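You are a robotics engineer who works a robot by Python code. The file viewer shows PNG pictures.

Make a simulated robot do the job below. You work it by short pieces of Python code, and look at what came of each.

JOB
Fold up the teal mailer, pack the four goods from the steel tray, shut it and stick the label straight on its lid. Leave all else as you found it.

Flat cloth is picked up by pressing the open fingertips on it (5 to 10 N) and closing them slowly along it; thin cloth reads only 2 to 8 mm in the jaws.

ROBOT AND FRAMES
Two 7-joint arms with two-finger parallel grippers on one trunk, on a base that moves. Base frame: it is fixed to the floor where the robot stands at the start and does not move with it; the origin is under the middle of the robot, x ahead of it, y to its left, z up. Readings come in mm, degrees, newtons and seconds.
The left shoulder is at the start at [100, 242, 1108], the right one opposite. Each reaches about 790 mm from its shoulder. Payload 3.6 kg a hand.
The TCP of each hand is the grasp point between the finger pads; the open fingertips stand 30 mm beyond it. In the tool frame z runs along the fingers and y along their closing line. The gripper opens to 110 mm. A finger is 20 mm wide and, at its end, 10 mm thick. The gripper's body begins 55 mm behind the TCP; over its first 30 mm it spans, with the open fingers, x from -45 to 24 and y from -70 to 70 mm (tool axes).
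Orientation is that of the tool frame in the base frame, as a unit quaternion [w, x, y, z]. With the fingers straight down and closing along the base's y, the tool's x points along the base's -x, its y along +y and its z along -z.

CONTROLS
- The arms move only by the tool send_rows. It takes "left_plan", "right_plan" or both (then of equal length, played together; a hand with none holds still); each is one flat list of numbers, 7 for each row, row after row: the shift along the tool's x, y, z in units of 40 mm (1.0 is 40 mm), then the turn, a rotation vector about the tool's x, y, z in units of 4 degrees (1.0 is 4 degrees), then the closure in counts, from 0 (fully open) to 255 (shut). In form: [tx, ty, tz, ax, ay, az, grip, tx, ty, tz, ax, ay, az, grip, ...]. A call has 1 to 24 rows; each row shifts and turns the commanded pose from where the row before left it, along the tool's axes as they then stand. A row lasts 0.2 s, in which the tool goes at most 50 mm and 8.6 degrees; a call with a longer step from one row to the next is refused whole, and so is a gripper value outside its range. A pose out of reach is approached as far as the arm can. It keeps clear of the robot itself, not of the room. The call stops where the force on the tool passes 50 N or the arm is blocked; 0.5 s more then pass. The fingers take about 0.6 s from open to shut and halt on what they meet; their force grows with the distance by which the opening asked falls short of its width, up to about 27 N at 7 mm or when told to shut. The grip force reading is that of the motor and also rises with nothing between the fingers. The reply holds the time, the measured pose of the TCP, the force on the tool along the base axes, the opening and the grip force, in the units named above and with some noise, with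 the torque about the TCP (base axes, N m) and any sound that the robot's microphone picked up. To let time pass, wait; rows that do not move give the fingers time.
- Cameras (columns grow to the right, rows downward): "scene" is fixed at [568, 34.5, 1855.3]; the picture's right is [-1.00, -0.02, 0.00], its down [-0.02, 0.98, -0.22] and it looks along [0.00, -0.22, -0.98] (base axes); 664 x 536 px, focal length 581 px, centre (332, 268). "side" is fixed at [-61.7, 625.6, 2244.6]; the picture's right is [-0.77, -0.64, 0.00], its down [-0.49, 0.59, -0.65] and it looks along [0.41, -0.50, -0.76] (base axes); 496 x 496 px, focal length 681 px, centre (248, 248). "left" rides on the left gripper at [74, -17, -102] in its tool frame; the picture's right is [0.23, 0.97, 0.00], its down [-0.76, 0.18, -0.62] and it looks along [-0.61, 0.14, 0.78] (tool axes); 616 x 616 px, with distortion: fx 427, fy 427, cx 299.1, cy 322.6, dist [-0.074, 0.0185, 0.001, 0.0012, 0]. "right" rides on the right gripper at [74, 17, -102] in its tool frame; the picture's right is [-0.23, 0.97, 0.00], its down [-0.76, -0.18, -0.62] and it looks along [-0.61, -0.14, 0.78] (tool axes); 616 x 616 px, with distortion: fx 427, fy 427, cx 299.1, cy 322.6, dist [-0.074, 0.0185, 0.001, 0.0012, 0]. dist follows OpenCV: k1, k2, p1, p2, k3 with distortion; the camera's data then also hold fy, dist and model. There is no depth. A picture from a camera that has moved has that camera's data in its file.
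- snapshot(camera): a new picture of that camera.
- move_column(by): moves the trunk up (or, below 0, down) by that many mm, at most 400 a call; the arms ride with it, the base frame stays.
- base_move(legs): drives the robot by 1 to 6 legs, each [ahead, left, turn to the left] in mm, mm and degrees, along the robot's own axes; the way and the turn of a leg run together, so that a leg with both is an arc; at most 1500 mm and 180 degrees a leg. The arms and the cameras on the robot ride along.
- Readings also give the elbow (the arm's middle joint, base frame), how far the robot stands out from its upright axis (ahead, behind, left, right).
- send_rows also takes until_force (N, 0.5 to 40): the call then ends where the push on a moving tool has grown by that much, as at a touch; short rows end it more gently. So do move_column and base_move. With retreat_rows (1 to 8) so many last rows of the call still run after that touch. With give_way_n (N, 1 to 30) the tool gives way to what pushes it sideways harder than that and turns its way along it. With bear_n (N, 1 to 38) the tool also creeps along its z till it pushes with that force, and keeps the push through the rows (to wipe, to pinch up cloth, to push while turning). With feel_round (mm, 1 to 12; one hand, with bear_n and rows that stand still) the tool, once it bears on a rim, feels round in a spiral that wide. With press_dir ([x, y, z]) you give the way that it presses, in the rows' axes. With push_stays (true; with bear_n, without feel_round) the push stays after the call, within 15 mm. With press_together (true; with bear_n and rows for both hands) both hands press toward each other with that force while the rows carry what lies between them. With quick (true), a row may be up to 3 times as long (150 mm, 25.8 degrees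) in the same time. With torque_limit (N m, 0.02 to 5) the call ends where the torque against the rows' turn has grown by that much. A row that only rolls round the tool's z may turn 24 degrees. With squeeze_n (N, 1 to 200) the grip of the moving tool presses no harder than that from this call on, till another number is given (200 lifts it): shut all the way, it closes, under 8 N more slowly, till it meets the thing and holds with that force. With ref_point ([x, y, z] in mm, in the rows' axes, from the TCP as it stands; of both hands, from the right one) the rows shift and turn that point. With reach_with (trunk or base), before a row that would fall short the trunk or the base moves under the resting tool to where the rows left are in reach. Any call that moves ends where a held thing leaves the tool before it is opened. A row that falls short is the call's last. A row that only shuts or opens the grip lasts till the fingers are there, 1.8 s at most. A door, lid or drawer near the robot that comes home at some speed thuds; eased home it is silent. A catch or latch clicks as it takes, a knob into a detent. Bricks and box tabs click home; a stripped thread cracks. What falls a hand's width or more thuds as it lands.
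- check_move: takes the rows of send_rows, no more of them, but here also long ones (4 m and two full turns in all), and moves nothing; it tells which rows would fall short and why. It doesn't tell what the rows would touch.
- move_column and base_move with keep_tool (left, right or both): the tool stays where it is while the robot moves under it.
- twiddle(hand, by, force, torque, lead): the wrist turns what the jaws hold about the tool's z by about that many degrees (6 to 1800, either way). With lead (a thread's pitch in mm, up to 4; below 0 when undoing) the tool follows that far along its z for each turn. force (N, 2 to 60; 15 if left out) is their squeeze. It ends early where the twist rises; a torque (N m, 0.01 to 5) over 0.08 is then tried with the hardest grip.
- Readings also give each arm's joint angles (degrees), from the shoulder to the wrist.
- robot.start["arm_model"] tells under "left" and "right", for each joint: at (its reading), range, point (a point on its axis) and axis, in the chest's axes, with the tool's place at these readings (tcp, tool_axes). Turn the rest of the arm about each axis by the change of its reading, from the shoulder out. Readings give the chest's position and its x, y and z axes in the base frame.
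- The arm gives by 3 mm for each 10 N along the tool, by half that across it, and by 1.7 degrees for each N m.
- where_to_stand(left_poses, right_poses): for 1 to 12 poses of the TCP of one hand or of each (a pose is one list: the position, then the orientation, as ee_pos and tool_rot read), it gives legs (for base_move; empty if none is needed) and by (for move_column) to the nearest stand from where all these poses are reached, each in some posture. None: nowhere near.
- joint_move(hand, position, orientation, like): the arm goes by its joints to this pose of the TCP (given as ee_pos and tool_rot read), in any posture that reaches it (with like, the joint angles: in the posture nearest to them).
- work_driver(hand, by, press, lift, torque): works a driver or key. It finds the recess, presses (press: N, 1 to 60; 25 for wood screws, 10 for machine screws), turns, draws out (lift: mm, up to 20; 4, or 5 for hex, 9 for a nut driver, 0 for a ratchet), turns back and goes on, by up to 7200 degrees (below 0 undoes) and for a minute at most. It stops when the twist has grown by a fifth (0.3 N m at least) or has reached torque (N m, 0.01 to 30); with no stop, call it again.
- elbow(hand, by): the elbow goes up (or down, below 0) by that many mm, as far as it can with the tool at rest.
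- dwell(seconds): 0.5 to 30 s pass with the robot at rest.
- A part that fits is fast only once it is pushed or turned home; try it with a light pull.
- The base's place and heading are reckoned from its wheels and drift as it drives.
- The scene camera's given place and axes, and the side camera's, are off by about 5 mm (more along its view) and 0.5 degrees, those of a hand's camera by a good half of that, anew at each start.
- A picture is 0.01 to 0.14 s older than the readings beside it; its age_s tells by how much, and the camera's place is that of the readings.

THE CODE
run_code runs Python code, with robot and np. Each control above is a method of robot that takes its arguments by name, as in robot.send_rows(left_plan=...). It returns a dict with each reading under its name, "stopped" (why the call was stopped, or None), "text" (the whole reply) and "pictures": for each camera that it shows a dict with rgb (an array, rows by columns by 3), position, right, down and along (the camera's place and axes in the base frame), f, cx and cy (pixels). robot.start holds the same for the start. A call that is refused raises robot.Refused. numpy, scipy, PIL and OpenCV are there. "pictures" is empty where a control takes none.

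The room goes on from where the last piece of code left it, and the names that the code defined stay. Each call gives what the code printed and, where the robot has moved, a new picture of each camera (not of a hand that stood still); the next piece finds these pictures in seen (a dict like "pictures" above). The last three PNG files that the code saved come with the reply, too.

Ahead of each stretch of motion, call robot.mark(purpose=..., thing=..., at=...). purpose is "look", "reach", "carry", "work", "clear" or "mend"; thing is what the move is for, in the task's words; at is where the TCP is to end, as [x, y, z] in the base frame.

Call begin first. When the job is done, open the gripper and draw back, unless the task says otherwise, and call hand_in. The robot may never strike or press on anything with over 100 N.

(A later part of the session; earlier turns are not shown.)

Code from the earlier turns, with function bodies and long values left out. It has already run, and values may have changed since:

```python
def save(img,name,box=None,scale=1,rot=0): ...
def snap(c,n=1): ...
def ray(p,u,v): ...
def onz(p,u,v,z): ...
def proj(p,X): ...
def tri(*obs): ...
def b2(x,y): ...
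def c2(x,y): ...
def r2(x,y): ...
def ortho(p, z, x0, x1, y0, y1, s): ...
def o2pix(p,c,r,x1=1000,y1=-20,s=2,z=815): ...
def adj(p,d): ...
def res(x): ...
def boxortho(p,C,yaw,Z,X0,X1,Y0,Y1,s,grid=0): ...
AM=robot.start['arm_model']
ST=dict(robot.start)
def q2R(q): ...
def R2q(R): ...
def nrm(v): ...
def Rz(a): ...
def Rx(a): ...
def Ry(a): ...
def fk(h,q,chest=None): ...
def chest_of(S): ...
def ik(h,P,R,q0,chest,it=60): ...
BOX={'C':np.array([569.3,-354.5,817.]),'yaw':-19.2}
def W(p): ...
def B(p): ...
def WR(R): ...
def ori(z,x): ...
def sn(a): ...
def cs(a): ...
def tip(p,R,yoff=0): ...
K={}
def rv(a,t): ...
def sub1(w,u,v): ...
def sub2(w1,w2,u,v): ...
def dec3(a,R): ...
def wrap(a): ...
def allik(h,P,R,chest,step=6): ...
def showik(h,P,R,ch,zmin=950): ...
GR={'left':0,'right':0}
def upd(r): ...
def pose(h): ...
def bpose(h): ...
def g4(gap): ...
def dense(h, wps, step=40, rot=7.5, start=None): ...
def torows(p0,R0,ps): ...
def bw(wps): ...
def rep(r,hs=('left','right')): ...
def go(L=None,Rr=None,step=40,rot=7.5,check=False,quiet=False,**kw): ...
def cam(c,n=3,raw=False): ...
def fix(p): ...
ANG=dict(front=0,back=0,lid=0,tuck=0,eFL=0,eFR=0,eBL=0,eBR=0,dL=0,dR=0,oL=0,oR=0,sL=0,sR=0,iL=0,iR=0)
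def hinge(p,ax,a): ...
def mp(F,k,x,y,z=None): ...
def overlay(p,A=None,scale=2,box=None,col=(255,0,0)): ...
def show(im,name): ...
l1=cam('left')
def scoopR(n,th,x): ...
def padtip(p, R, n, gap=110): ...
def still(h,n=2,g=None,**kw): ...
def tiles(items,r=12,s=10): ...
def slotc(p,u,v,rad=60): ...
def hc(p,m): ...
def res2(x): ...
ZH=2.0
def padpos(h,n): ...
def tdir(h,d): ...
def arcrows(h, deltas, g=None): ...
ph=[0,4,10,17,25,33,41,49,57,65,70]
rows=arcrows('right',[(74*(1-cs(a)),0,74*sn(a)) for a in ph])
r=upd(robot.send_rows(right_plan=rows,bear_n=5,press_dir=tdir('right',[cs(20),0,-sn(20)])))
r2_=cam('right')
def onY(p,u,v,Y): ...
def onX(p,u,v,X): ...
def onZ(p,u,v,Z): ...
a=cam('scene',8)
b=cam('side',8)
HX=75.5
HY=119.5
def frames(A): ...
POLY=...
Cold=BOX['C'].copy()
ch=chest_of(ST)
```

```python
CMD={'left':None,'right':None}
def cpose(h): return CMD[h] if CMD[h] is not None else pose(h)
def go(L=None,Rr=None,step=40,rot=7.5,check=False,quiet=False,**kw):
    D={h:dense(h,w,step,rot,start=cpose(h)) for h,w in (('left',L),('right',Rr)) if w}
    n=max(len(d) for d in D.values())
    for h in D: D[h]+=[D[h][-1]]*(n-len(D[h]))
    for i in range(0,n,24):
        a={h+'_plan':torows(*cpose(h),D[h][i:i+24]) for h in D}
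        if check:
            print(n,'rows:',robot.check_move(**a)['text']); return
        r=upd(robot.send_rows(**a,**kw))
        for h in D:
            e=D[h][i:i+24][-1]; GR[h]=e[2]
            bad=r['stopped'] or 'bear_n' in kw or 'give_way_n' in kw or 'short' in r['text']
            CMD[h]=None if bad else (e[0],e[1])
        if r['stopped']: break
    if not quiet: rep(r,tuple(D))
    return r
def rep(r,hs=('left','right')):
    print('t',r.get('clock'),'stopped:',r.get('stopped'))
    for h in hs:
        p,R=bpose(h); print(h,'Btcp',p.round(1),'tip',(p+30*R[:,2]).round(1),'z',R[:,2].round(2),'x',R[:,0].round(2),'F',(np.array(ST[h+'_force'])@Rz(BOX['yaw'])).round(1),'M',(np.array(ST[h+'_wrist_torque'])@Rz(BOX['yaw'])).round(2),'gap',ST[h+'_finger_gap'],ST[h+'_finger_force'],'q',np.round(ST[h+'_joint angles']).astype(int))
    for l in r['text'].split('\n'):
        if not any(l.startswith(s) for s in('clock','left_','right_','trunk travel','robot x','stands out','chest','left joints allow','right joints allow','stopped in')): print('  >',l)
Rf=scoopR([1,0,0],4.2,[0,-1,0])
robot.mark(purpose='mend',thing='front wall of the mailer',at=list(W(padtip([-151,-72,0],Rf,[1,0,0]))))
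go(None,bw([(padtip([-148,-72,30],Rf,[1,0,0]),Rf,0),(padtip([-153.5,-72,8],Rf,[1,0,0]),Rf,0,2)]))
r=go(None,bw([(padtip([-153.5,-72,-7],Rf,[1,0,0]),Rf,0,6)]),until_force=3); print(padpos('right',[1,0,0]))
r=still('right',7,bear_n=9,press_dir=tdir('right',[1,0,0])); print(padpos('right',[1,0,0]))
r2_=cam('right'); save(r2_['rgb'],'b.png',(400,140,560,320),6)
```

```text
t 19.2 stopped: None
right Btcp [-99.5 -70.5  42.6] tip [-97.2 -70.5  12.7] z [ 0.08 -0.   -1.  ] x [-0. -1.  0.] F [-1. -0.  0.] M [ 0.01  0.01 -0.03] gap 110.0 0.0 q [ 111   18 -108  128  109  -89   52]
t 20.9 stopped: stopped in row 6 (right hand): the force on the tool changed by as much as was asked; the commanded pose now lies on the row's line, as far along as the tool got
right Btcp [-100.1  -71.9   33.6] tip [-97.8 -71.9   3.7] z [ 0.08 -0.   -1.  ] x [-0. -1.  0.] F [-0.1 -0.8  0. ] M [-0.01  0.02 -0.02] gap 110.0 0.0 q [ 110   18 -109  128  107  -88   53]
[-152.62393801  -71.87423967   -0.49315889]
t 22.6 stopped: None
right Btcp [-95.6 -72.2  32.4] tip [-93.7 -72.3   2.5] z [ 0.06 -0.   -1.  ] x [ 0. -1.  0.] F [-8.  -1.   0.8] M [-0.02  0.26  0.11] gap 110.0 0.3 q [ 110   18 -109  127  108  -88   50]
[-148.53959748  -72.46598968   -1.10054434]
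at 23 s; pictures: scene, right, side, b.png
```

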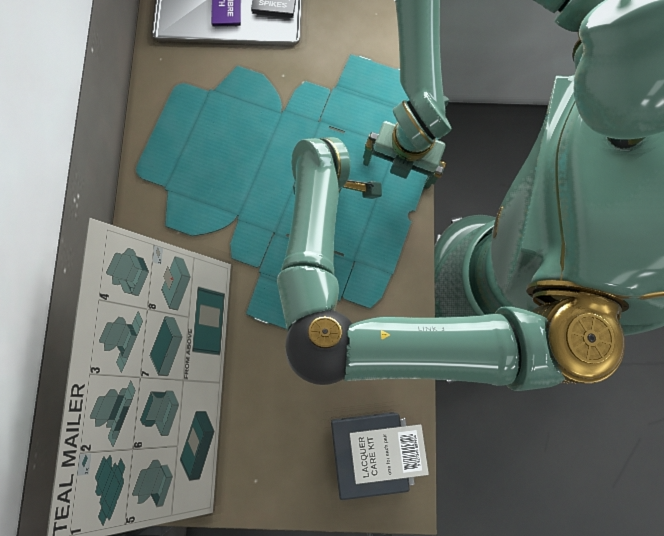

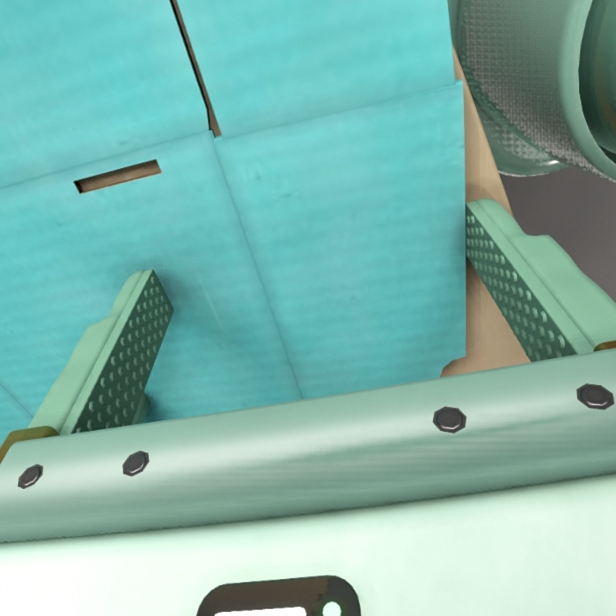

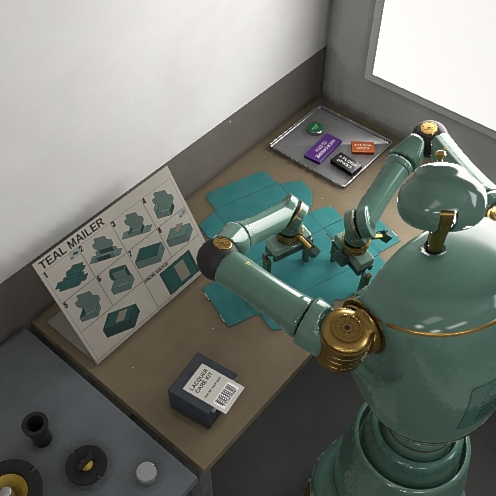

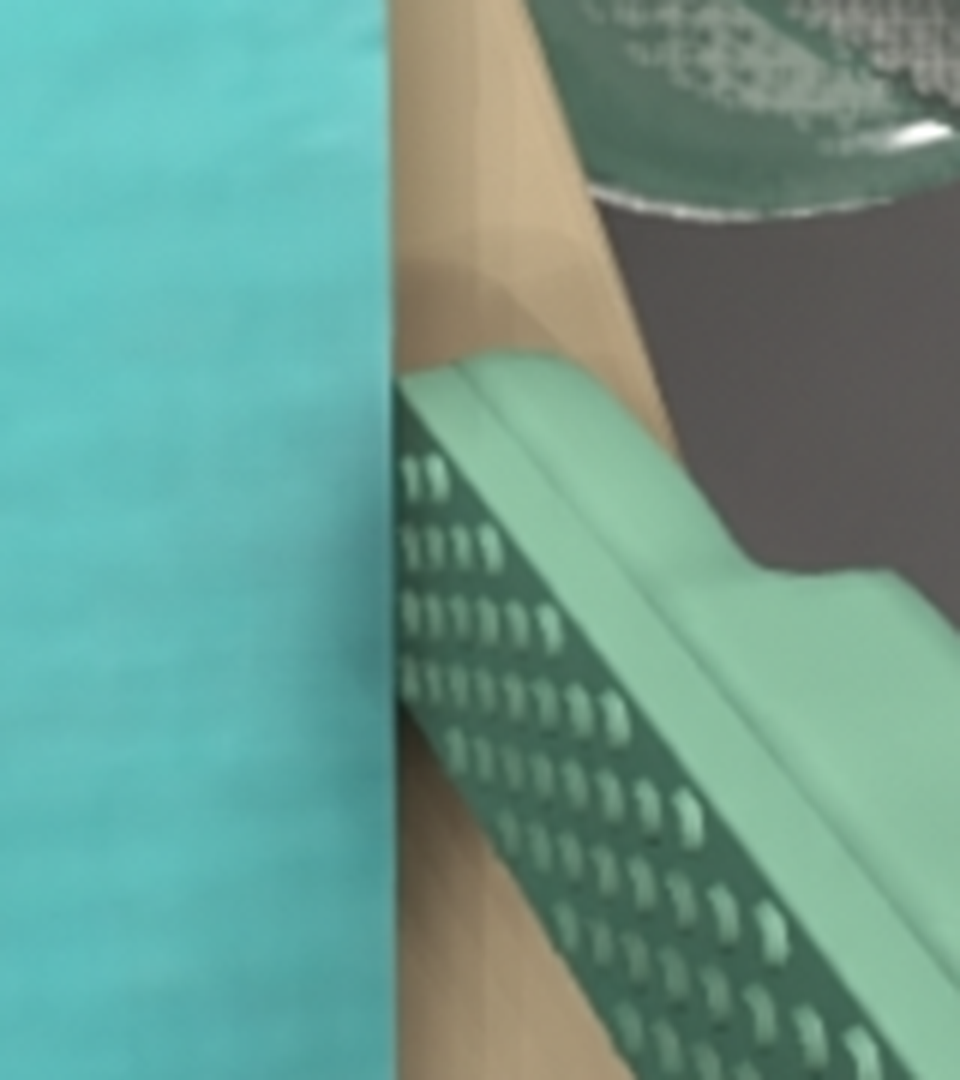

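```python
robot.mark(purpose='work',thing='front wall of the mailer',at=list(W([-45,-72,75])))
rows=arcrows('right',[(74*(1-cs(a)),0,74*sn(a)) for a in [2.5,6.5]])
r=upd(robot.send_rows(right_plan=rows,bear_n=9,press_dir=tdir('right',[1,0,0]))); rep(r); print(padpos('right',[1,0,0]))
r2_=r['pictures']['right']; save(r2_['rgb'],'b.png',(400,140,560,320),6)
```

```text
t 23.3 stopped: None
left Btcp [11.3 49.7 32. ] tip [11.6 49.6  2. ] z [ 0.01 -0.   -1.  ] x [-1.   -0.   -0.01] F [ 3.1  1.2 23. ] M [-0.    0.07  0.18] gap 109.8 0.1 q [ 110   22 -110  103 -113   86 -130]
right Btcp [-95.6 -74.   41.4] tip [-93.7 -74.1  11.5] z [ 0.06 -0.   -1.  ] x [ 0. -1.  0.] F [-5.8 -1.2 -1.3] M [-0.06  0.14  0.1 ] gap 110.0 0.5 q [ 111   18 -108  127  109  -88   50]
[-148.54700492  -74.33154468    7.89672914]
Traceback (most recent call last):
  File "code23", line 5, in <module>
    r2_=r['pictures']['right']; save(r2_['rgb'],'b.png',(400,140,560,320),6)
        ~~~~~~~~~~~~~^^^^^^^^^
KeyError: 'right'
at 23 s; pictures: scene, right, side
```

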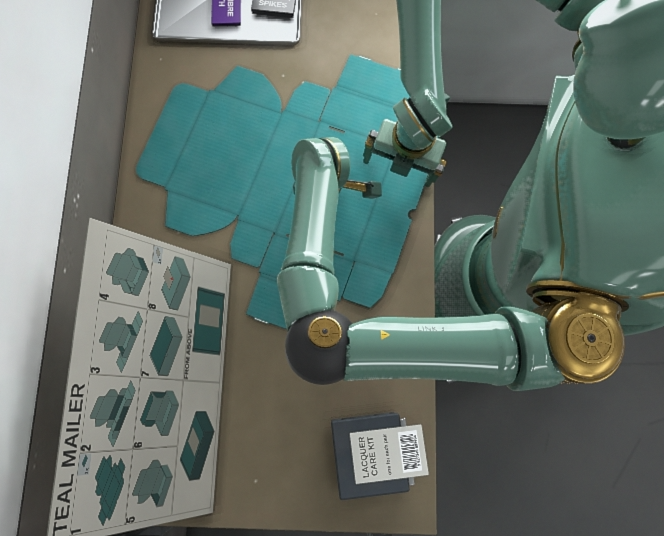

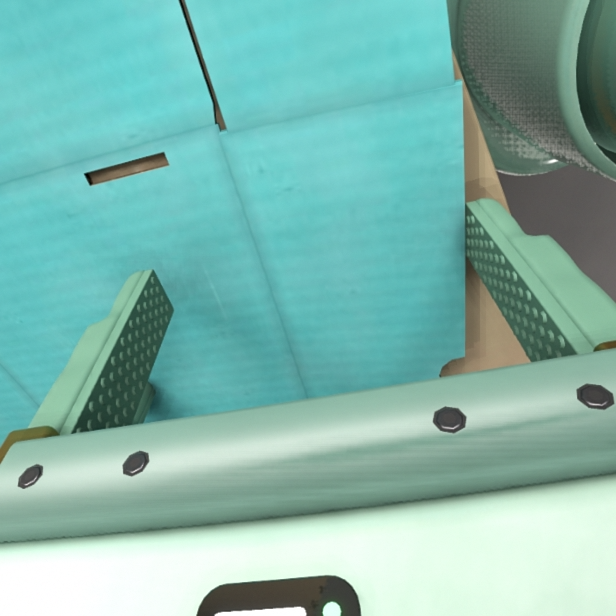

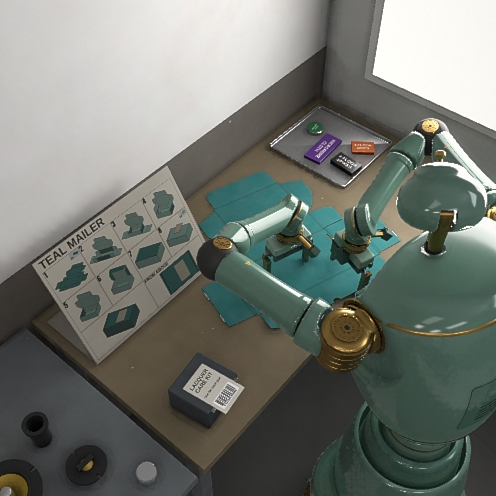

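```python
def Fb(h): return np.array(ST[h+'_force'])@Rz(BOX['yaw'])
def liftstage(h,n,L,a0,a1,k,f):
    n=np.array(n,float); up=np.array([0,0,1.]); P=lambda a: -n*L*cs(a)+up*L*sn(a)
    rows=arcrows(h,[P(a)-P(a0) for a in np.linspace(a0,a1,k+1)[1:]]); am=(a0+a1)/2
    r=upd(robot.send_rows(**{h+'_plan':rows},bear_n=f,press_dir=tdir(h,n*cs(am)-up*sn(am)))); CMD[h]=None
    F=Fb(h); ax=F@P(a1)/L; pe=F@(n*sn(a1)+up*cs(a1))
    print(a1,'pad',padpos(h,n).round(1),'axial %.1f perp %.1f'%(ax,pe),r['stopped']); return ax
for a0,a1 in[(7,22),(22,40),(40,58)]:
    if liftstage('right',[1,0,0],74.5,a0,a1,4,10)<2.5: break
r2_=cam('right',1); show(overlay(r2_,dict(ANG,front=58)),'a.png')
```

```text
22 pad [-134.8  -72.4   24.5] axial 0.4 perp -0.2 None
at 25 s; pictures: scene, right, side, a.png
```

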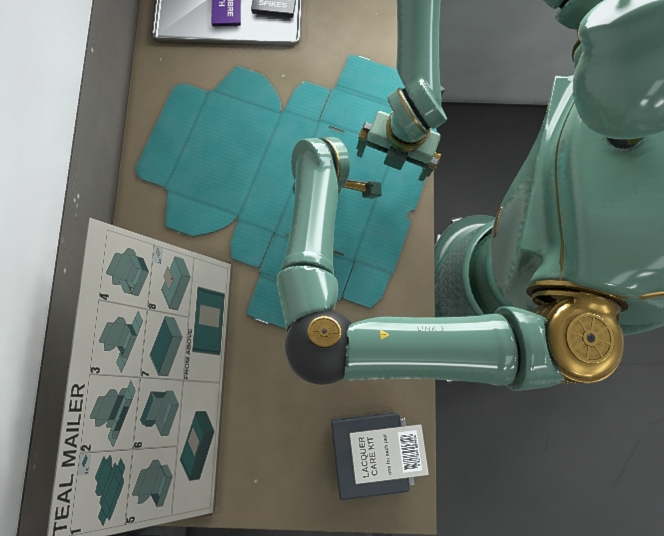

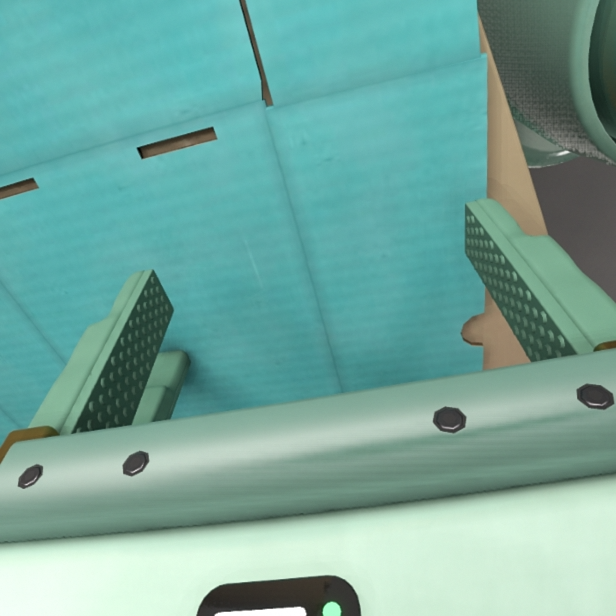

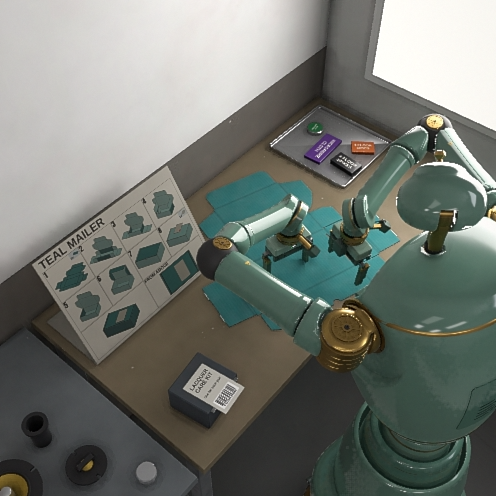

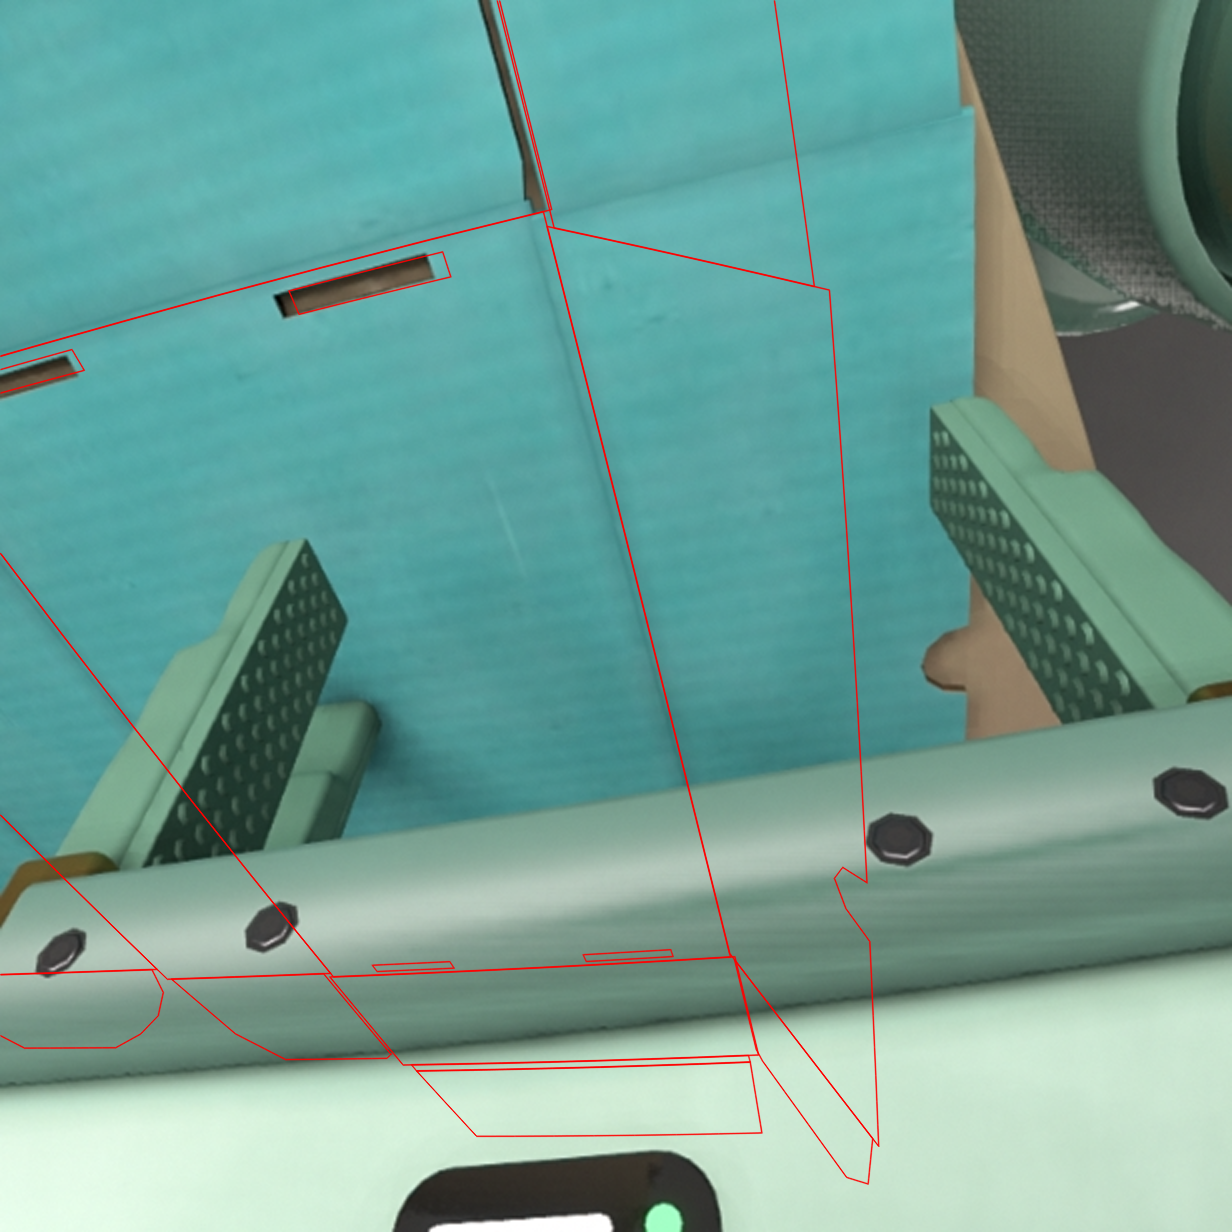

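```python
def fitbox(obs,z=2.2,apply=True):
    # obs: (pic,u,v,X,Y) on the flat base
    A=np.array([onz(p,u,v,BOX['C'][2]+z)[:2] for p,u,v,X,Y in obs]); Q=np.array([o[3:5] for o in obs],float)
    a,q=A-A.mean(0),Q-Q.mean(0); yaw=np.degrees(np.arctan2((q[:,0]*a[:,1]-q[:,1]*a[:,0]).sum(),(q*a).sum()))
    R=Rz(yaw)[:2,:2]; C=A.mean(0)-R@Q.mean(0); print('fit',C.round(1),round(yaw,2),'res',(A-C-Q@R.T).round(1).tolist())
    if apply: BOX['C']=np.r_[C,BOX['C'][2]]; BOX['yaw']=yaw
def slotobs(p,seeds):
    o=[]
    for u,v,sx,sy in seeds:
        a,b,n=slotc(p,u,v); A_,B_=onZ(p,*a,2.2),onZ(p,*b,2.2)
        if abs(A_[0])>abs(B_[0]): a,b=b,a
        o+=[(p,*a,sx*24.5,sy*113.6),(p,*b,sx*55.6,sy*113.6)]
    return o
l4=cam('left'); print([onZ(l4,*q,2.2).round(1) for q in slotc(l4,517,161)[:2]],[onZ(r2_,*q,2.2).round(1) for q in slotc(r2_,177,143)[:2]])
fitbox(slotobs(l4,[(517,161,-1,1)])+slotobs(r2_,[(177,143,-1,-1)]))
Cold=BOX['C'].copy(); DR=np.array([-32,12,0]); BOX['C']=Cold+DR; ch=chest_of(ST)
for th in(15,20,25):
  for Y in(-95,-80):
    R=scoopR([1,0,0],th,[0,-1,0]); p=padtip([-152,Y,-18],R,[1,0,0]); print(th,Y,W([-152,Y+10,0]).round(0),showik('right',W(p),WR(R),ch))
Rf=scoopR([1,0,0],20,[0,-1,0])
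go(None,bw([(padtip([-157,-88,12],Rf,[1,0,0]),Rf,0),(padtip([-156,-88,-18],Rf,[1,0,0]),Rf,0)]),check=True)
BOX['C']=Cold
```

```text
[array([-56.4, 111.7,   2.2]), array([-25.6, 112. ,   2.2])] [array([ -53.1, -115. ,    2.2]), array([ -21.9, -114.7,    2.2])]
fit [ 566.2 -350.4] -18.27 res [[-0.3, -0.2], [0.1, -0.2], [0.1, 0.1], [0.1, 0.3]]
15 -95 [ 363. -372.  821.] m22 [ 124    7 -124  141 -134   78 -150] ez1200 (1099..1315) | m30 [ 109   15 -113  141   96  -99   75] ez1126 (965..1315)
15 -80 [ 368. -357.  821.] m22 [ 124    4 -123  139 -132   77 -149] ez1203 (1103..1310) | m30 [ 115    9 -116  139   95  -91   75] ez1155 (970..1310)
20 -95 [ 363. -372.  821.] m22 [ 126    2 -124  144 -139   81 -143] ez1211 (1112..1305) | m30 [ 112   10 -116  144   94 -102   84] ez1139 (978..1305)
20 -80 [ 368. -357.  821.] m24 [ 122    2 -121  141 -139   87 -148] ez1192 (957..1306) | m30 [ 112    7 -115  141   95 -101   84] ez1143 (957..1306)
25 -95 [ 363. -372.  821.] -- | --
25 -80 [ 368. -357.  821.] m20 [ 124   -3 -122  143 -143   91 -142] ez1200 (992..1299) | m30 [  99    9 -108  143  102 -127   95] ez1073 (992..1299)
4 rows: right hand would fall short: row 3 (row 3: the arm would meet the robot's body; short by 9.0 mm and 2.0 degrees; the last pose is in reach with the trunk moved by 100.0 mm; with reach_with the robot looks for a place from which the rows are in reach)
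at 25 s; pictures: scene, side
```

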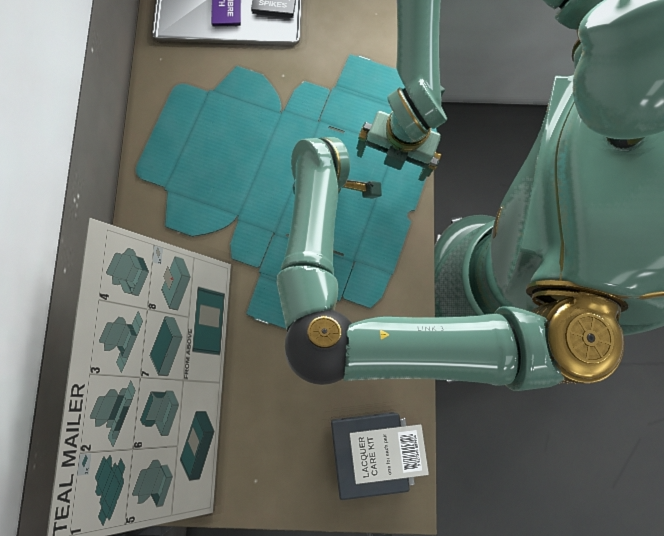

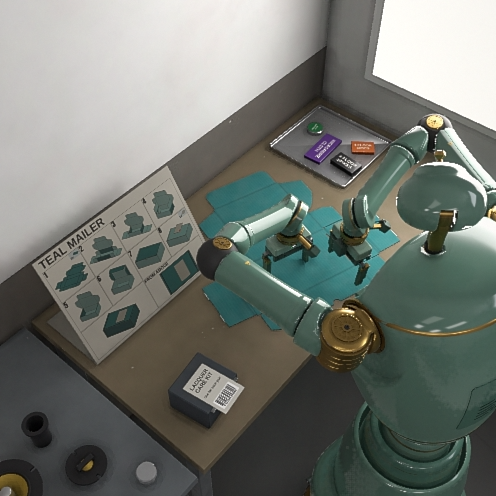

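```python
robot.mark(purpose='work',thing='teal mailer (slide its front wall over the table edge)',at=list(pose('left')[0]+DR))
r=upd(robot.move_column(by=110,keep_tool='both')); rep(r); print(ST['chest position'],ST['chest axes'],ST['trunk travel left (down, up)'])
CMD={'left':None,'right':None}
Cold=BOX['C'].copy(); BOX['C']=Cold+DR; ch=chest_of(ST)
for th in(20,30,40):
  for Y in(-95,-80):
    R=scoopR([1,0,0],th,[0,-1,0]); p=padtip([-148,Y,-18],R,[1,0,0]); print(th,Y,showik('right',W(p),WR(R),ch))
  go(None,bw([(padtip([-157,-88,12],R,[1,0,0]),R,0),(padtip([-156,-88,-18],R,[1,0,0]),R,0)]),check=True)
for k in['Rflap','Rside','Rside2','Rlid45','Rlid90','Lhold','Lside','Lside2']:
    h,p,R=K[k]; print(k,showik(h,W(p),WR(R),ch))
BOX['C']=Cold
```

```text
t 26.9 stopped: None
left Btcp [11.5 50.4 32. ] tip [11.7 50.3  2. ] z [ 0.01 -0.   -1.  ] x [-1.    0.01 -0.01] F [-1.5  2.3 25.8] M [0.09 0.11 0.02] gap 109.7 0.0 q [  90   16 -114   85 -115   75 -135]
right Btcp [-84.2 -68.4  58.5] tip [-82.  -68.5  28.6] z [ 0.07 -0.   -1.  ] x [-0.02 -1.    0.  ] F [ 0.2 -0.2 -0.6] M [0.02 0.01 0.02] gap 110.0 0.0 q [  92   18 -114  112   95  -82   39]
[153.3, -268.4, 1221.3] [[0.9662, -0.2294, -0.1178], [0.231, 0.973, -0.0001], [0.1146, -0.0271, 0.993]] [-333.0, 430.0]
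20 -95 m23 [ 33  23 -73 126 141 138 120] ez956 (956..1274) | m30 [  77   20 -115  126   72 -106   65] ez1107 (956..1274)
20 -80 m22 [ 35  20 -75 124 141 138 121] ez957 (957..1276) | m30 [  78   17 -115  124   74 -106   66] ez1109 (957..1276)
4 rows: every row is in reach
30 -95 m26 [ 43  24 -89 130 134 138 133] ez979 (950..1258) | m30 [  70   19 -114  130   68 -125   77] ez1073 (950..1258)
30 -80 m24 [ 45  21 -91 127 135 139 134] ez981 (951..1262) | m30 [  71   15 -114  127   70 -124   78] ez1076 (951..1262)
5 rows: right hand would fall short: row 4 (row 4: the arm would meet the robot's body; short by 17.0 mm and 6.0 degrees; the last pose is in reach with the trunk moved by 50.0 mm; with reach_with the robot looks for a place from which the rows are in reach)
40 -95 m22 [ 34  23 -89 130 111 142 124] ez953 (950..1128) | m24 [  71   13 -122  130   70 -140   94] ez1070 (950..1216)
40 -80 m19 [ 36  20 -91 128 111 145 124] ez954 (954..1074) | m24 [  72    9 -122  128   72 -139   95] ez1074 (954..1222)
6 rows: right hand would fall short: row 4, 5 (row 4: the arm would meet the robot's body; short by 16.0 mm and 7.0 degrees; the last pose is in reach with the trunk moved by 100.0 mm; with reach_with the robot looks for a place from which the rows are in reach)
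Rflap -- | --
Rside m34 [  87   44 -112  110 -130   78 -126] ez1167 (959..1260) | m34 [  87   44 -112  110   94  -78   98] ez1167 (959..1260)
Rside2 m21 [  89   65 -124  101  -31   40  150] ez1183 (959..1275) | m42 [ 11  37  -6 101 121 -99  48] ez971 (959..1275)
Rlid45 m40 [  86   50 -105   99 -118   10 -132] ez1168 (953..1258) | m44 [ 79  51 -96  99  74 -15  44] ez1148 (953..1258)
Rlid90 m30 [  66   59 -108  122   95   50  -63] ez1116 (952..1182) | m30 [ 56  60 -96 122 -61 -44 139] ez1098 (952..1182)
Lhold m31 [  88   39 -115  102 -100   47 -140] ez1165 (996..1250) | m41 [  29   22  -31  102   92 -117   74] ez955 (955..1250)
Lside m26 [  94   44 -121  101 -118   69 -143] ez1194 (951..1261) | m42 [  41   39  -47  101   92 -121   80] ez1019 (951..1261)
Lside2 m31 [  80   60 -108   80  -46   68  141] ez1157 (959..1219) | m32 [  26   31   -2   80  131 -127   49] ez974 (950..1219)
at 27 s; pictures: scene, side
```

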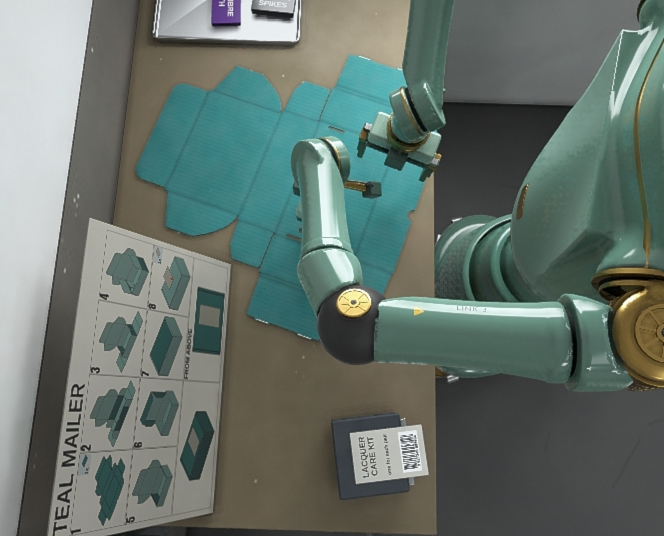

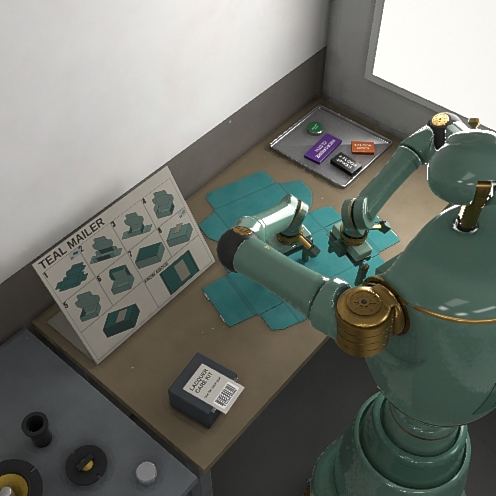

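```python
Cold=BOX['C'].copy(); BOX['C']=Cold+DR
Rf=scoopR([1,0,0],22,[0,-1,0])
robot.mark(purpose='reach',thing='front wall of the mailer',at=list(W(padtip([-158,-86,8],Rf,[1,0,0]))))
go(None,bw([(padtip([-150,-84,30],Rf,[1,0,0]),Rf,0,3),(padtip([-158,-86,10],Rf,[1,0,0]),Rf,0,2)]))
robot.mark(purpose='work',thing='teal mailer (slide its front wall over the table edge)',at=list(pose('left')[0]+DR))
d=DR@Rz(BOX['yaw'])
r=upd(robot.send_rows(left_plan=arcrows('left',[d*t for t in(0,.1,.3,.55,.8,.95,1)]),bear_n=15,push_stays=True)); rep(r)
l4=cam('left',2); r2_=cam('right',2); show(overlay(l4),'a.png'); show(overlay(r2_),'b.png')
```

```text
t 29.1 stopped: None
right Btcp [-119.7  -88.6   59.9] tip [-108.3  -88.5   32.1] z [ 0.38  0.   -0.93] x [ 0. -1. -0.] F [-0.3  0.1  0.4] M [ 0.   -0.01  0.01] gap 110.0 0.1 q [ 113   -8 -139  132   71  -73   87]
t 30.7 stopped: None
left Btcp [13.7 50.8 31.4] tip [14.1 50.8  1.4] z [ 0.01 -0.   -1.  ] x [-1.    0.01 -0.01] F [ 5.7 -0.6 14.6] M [ 0.02  0.03 -0.05] gap 109.7 0.1 q [  92   18 -115   94 -119   75 -127]
right Btcp [-118.2  -87.6   60.1] tip [-107.   -87.6   32.3] z [ 0.38  0.   -0.93] x [ 0. -1.  0.] F [-0.3  0.2  0.5] M [-0.03  0.04 -0.01] gap 110.0 0.0 q [ 113   -8 -139  132   71  -73   87]
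at 31 s; pictures: scene, right, left, side, a.png, b.png
```

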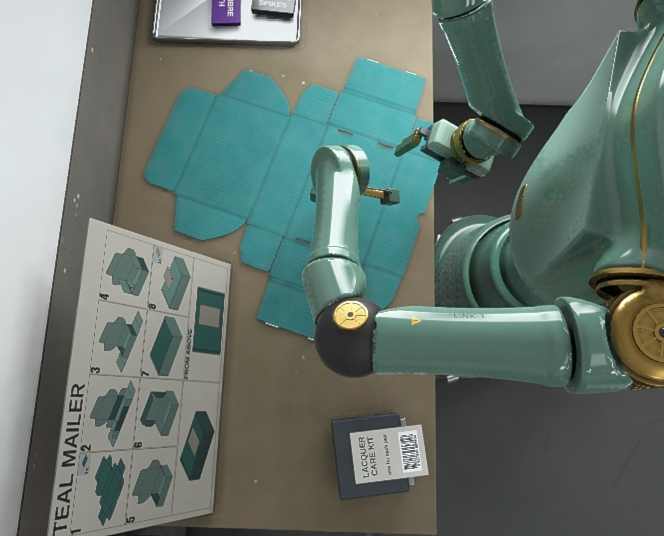

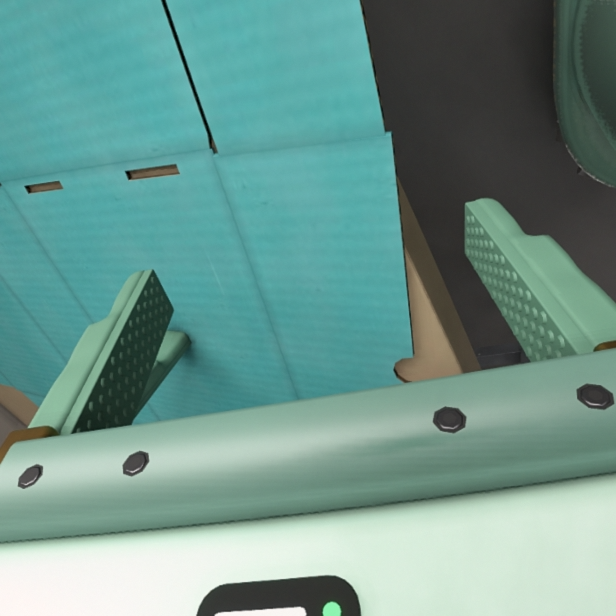

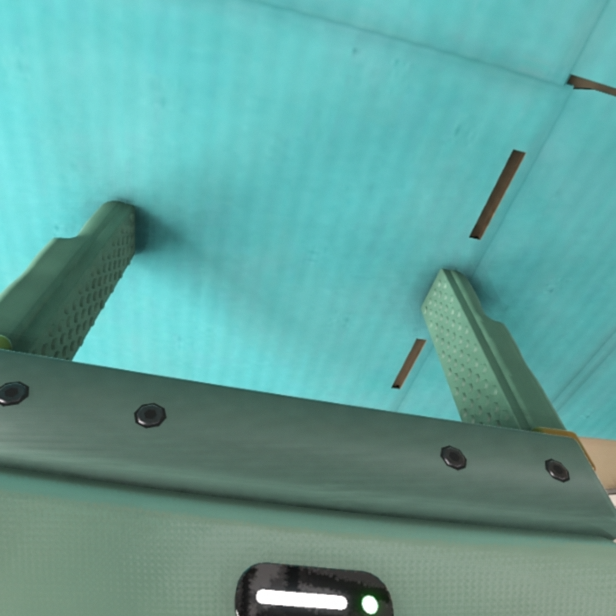

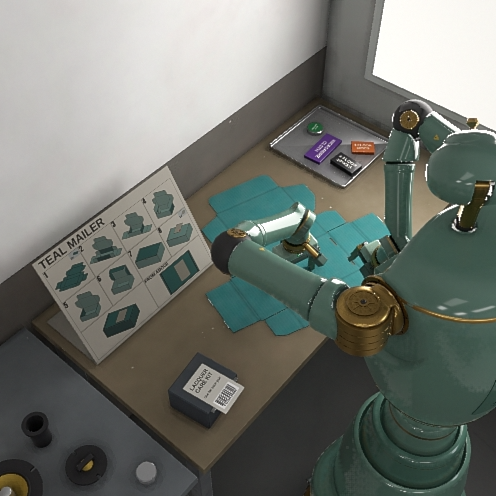

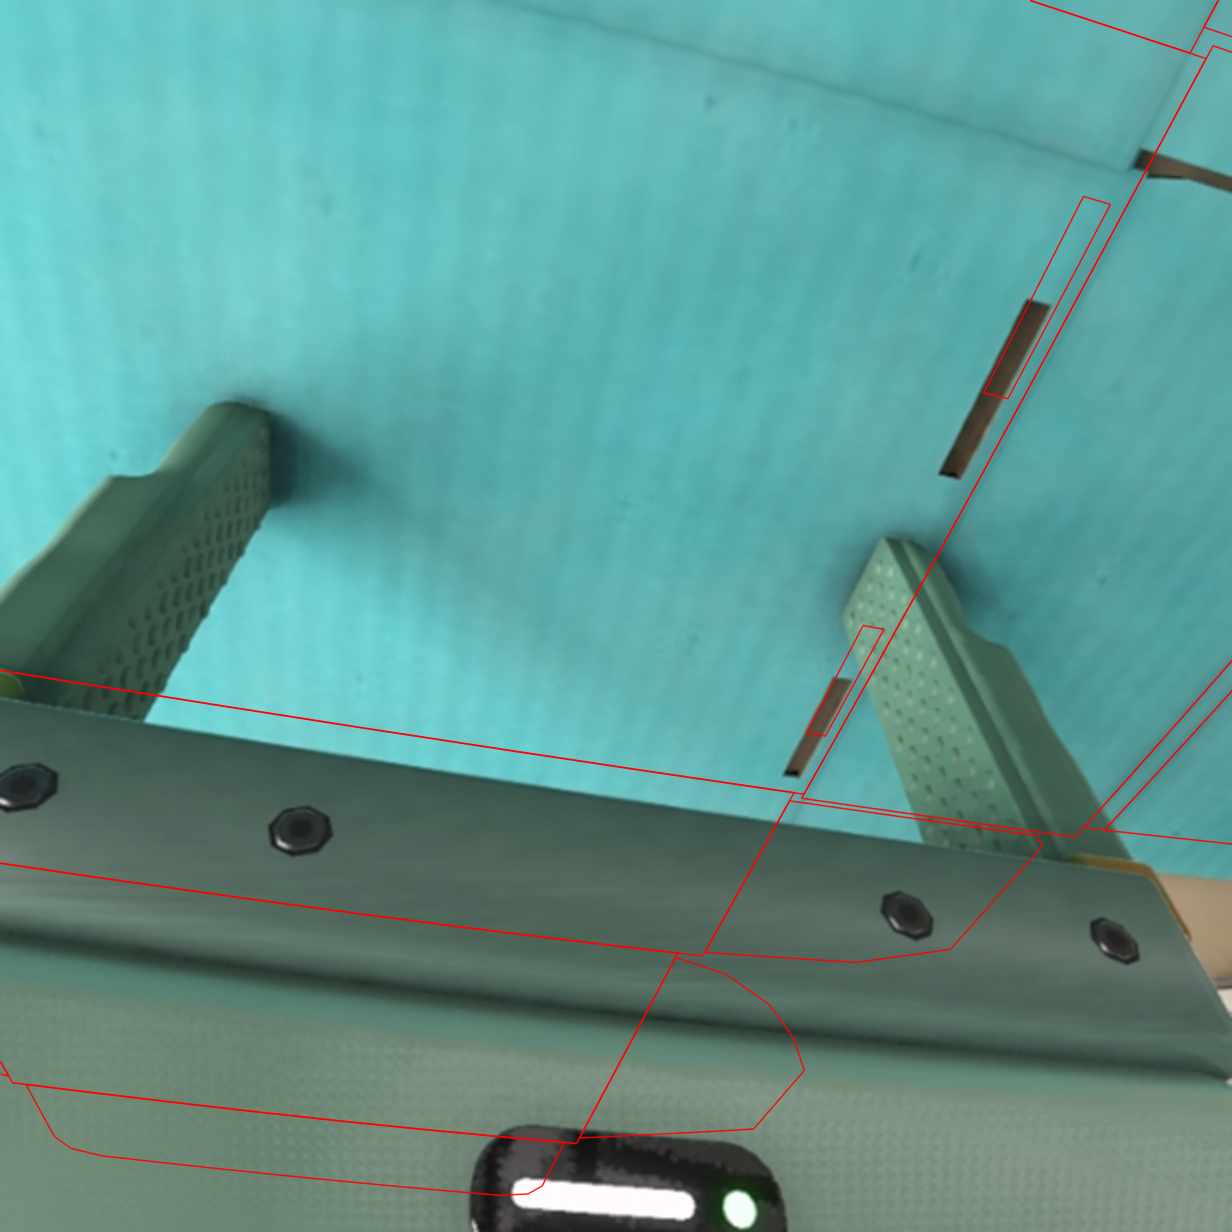

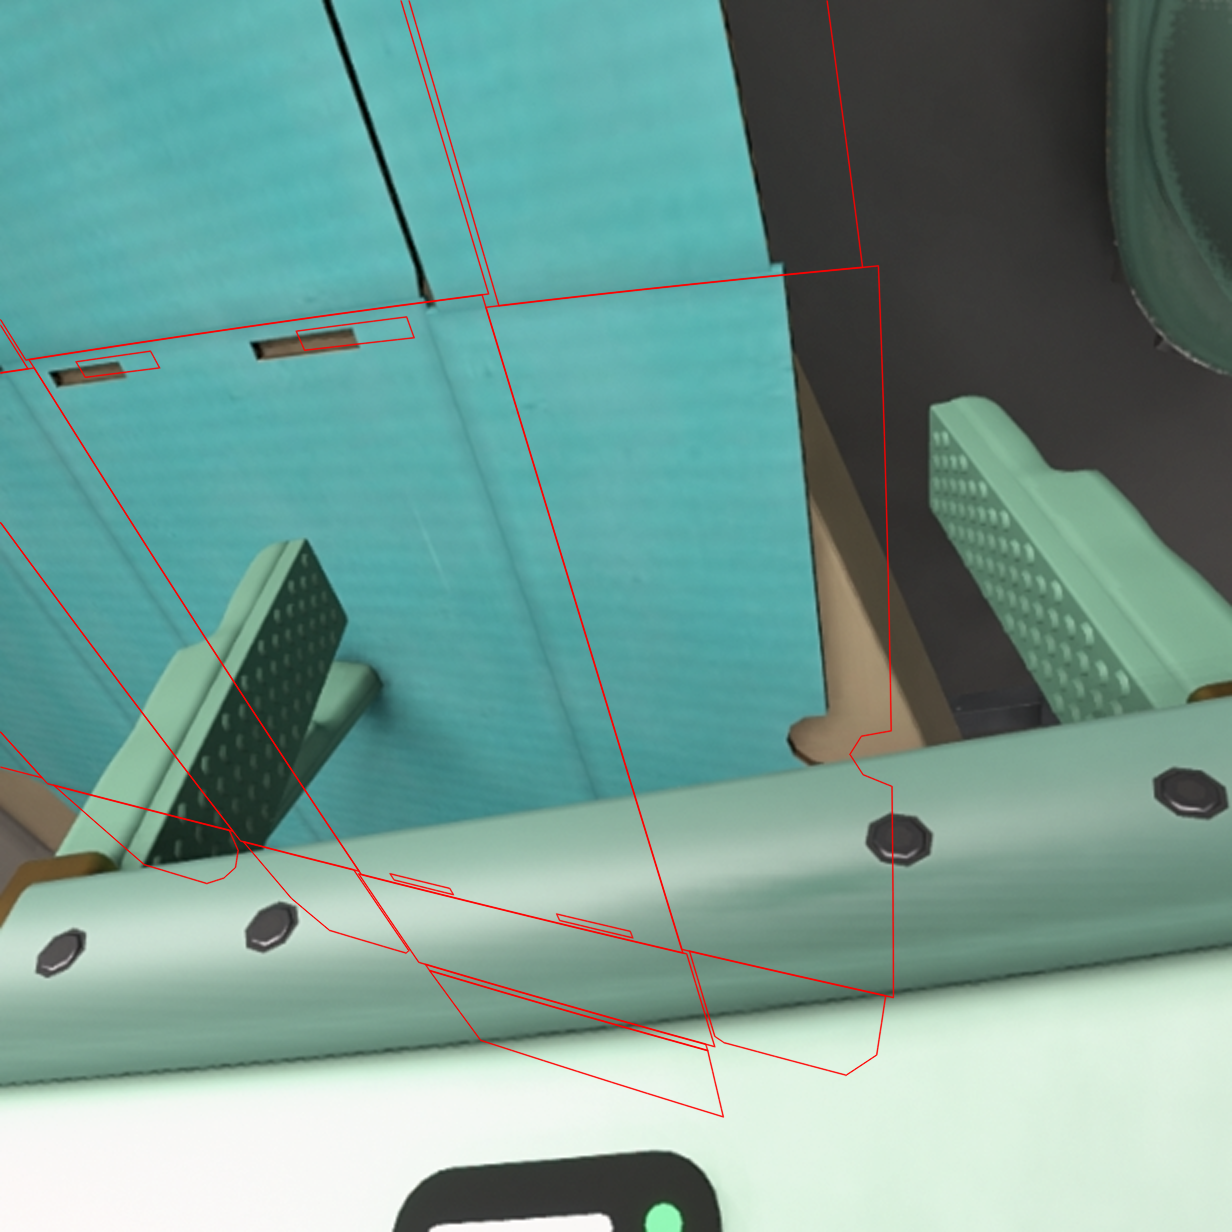

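```python
fitbox(slotobs(l4,[(497,195,-1,1),(409,364,1,1)])+slotobs(r2_,[(152,172,-1,-1),(43,187,1,-1)]))
print(W([-150,-117,0]),W([-150,-75,0]),[onz(r2_,u,v,820.5).round(1) for u,v in[(399,178),(452,360)]])
s=robot.snapshot(camera='left'); print(s['text'])
print(bpose('left')[0],padpos('right',[1,0,0]))
```

```text
fit [ 548.  -342.5] -18.26 res [[0.4, -0.0], [0.4, -0.0], [0.1, 0.4], [-0.4, 0.3], [-0.1, -0.5], [0.1, -0.4], [-0.0, 0.2], [-0.3, 0.1]]
[ 368.94103473 -406.60799113  821.3       ] [ 382.09778099 -366.72190298  821.3       ] [array([ 374.2, -392.2,  820.5]), array([ 385.7, -300.9,  820.5])]
taken
[-0.63681383 50.31821742 31.4       ] [-172.34033043  -88.18506861   11.64989654]
at 31 s; pictures: none, as the robot has not moved
```

```python
Rf=scoopR([1,0,0],21,[0,-1,0])
wp=bw([(padtip([-160,-110,2],Rf,[1,0,0]),Rf,0),(padtip([-156,-112,-10],Rf,[1,0,0]),Rf,0),(padtip([-148,-112,-16],Rf,[1,0,0]),Rf,0)])
go(None,wp,check=True)
robot.mark(purpose='work',thing='teal mailer (hold its base down)',at=list(pose('left')[0]))
r=still('left',3,bear_n=33,push_stays=True)
```

```text
3 rows: every row is in reach
t 31.5 stopped: None
left Btcp [-1.3 48.8 31.4] tip [-0.9 48.8  1.4] z [ 0.01 -0.   -1.  ] x [-1.    0.01 -0.01] F [ 4.1  3.3 33.3] M [0.15 0.1  0.01] gap 109.8 0.1 q [  91   18 -115   94 -119   74 -128]
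at 32 s; pictures: scene, side
```

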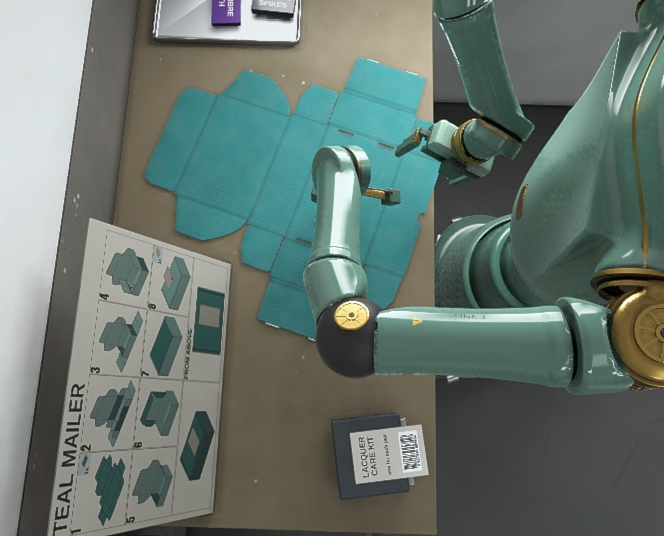

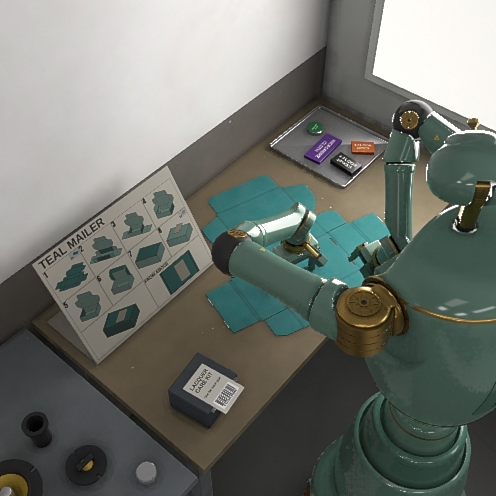

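```python
robot.mark(purpose='reach',thing='front wall of the mailer',at=list(wp[-1][0]))
r=go(None,wp); print(padpos('right',[1,0,0]))
robot.mark(purpose='work',thing='front wall of the mailer',at=list(W([-10,-100,95])))
r=still('right',3,bear_n=6,press_dir=tdir('right',[1,0,0])); CMD['right']=None; print(padpos('right',[1,0,0]))
if Fb('right')[0]<-2.5:
    for a0,a1,k in[(0,10,2),(10,22,2),(22,36,2)]:
        if liftstage('right',[1,0,0],74.5,a0,a1,k,6)<1.5: break
r2_=cam('right',1); show(overlay(r2_,dict(ANG,front=36)),'a.png')
```

```text
t 32.6 stopped: None
right Btcp [-105.6 -114.1   32.4] tip [ -94.9 -114.     4.4] z [ 0.36  0.   -0.93] x [ 0. -1. -0.] F [ 0.8 -0.2 -1.2] M [ 0.02 -0.02  0.04] gap 110.0 0.0 q [ 103    6 -139  128   66  -77   76]
[-146.25629813 -114.0940155   -15.26811235]
t 33.4 stopped: None
right Btcp [-102.6 -114.4   31.9] tip [ -92.  -114.2    3.8] z [ 0.35  0.01 -0.94] x [ 0.   -1.   -0.01] F [-5.9  0.3 -0.7] M [-0.01  0.18  0.04] gap 110.0 0.0 q [ 103    7 -139  128   66  -76   74]
[-143.51751546 -114.22568578  -15.51359311]
10 pad [-142.7 -114.4   -2.5] axial 5.3 perp -3.4 None
22 pad [-138.7 -114.2   12.2] axial 5.0 perp -5.5 None
36 pad [-129.8 -114.3   28.1] axial 4.0 perp -4.1 None
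at 36 s; pictures: scene, right, side, a.png
```

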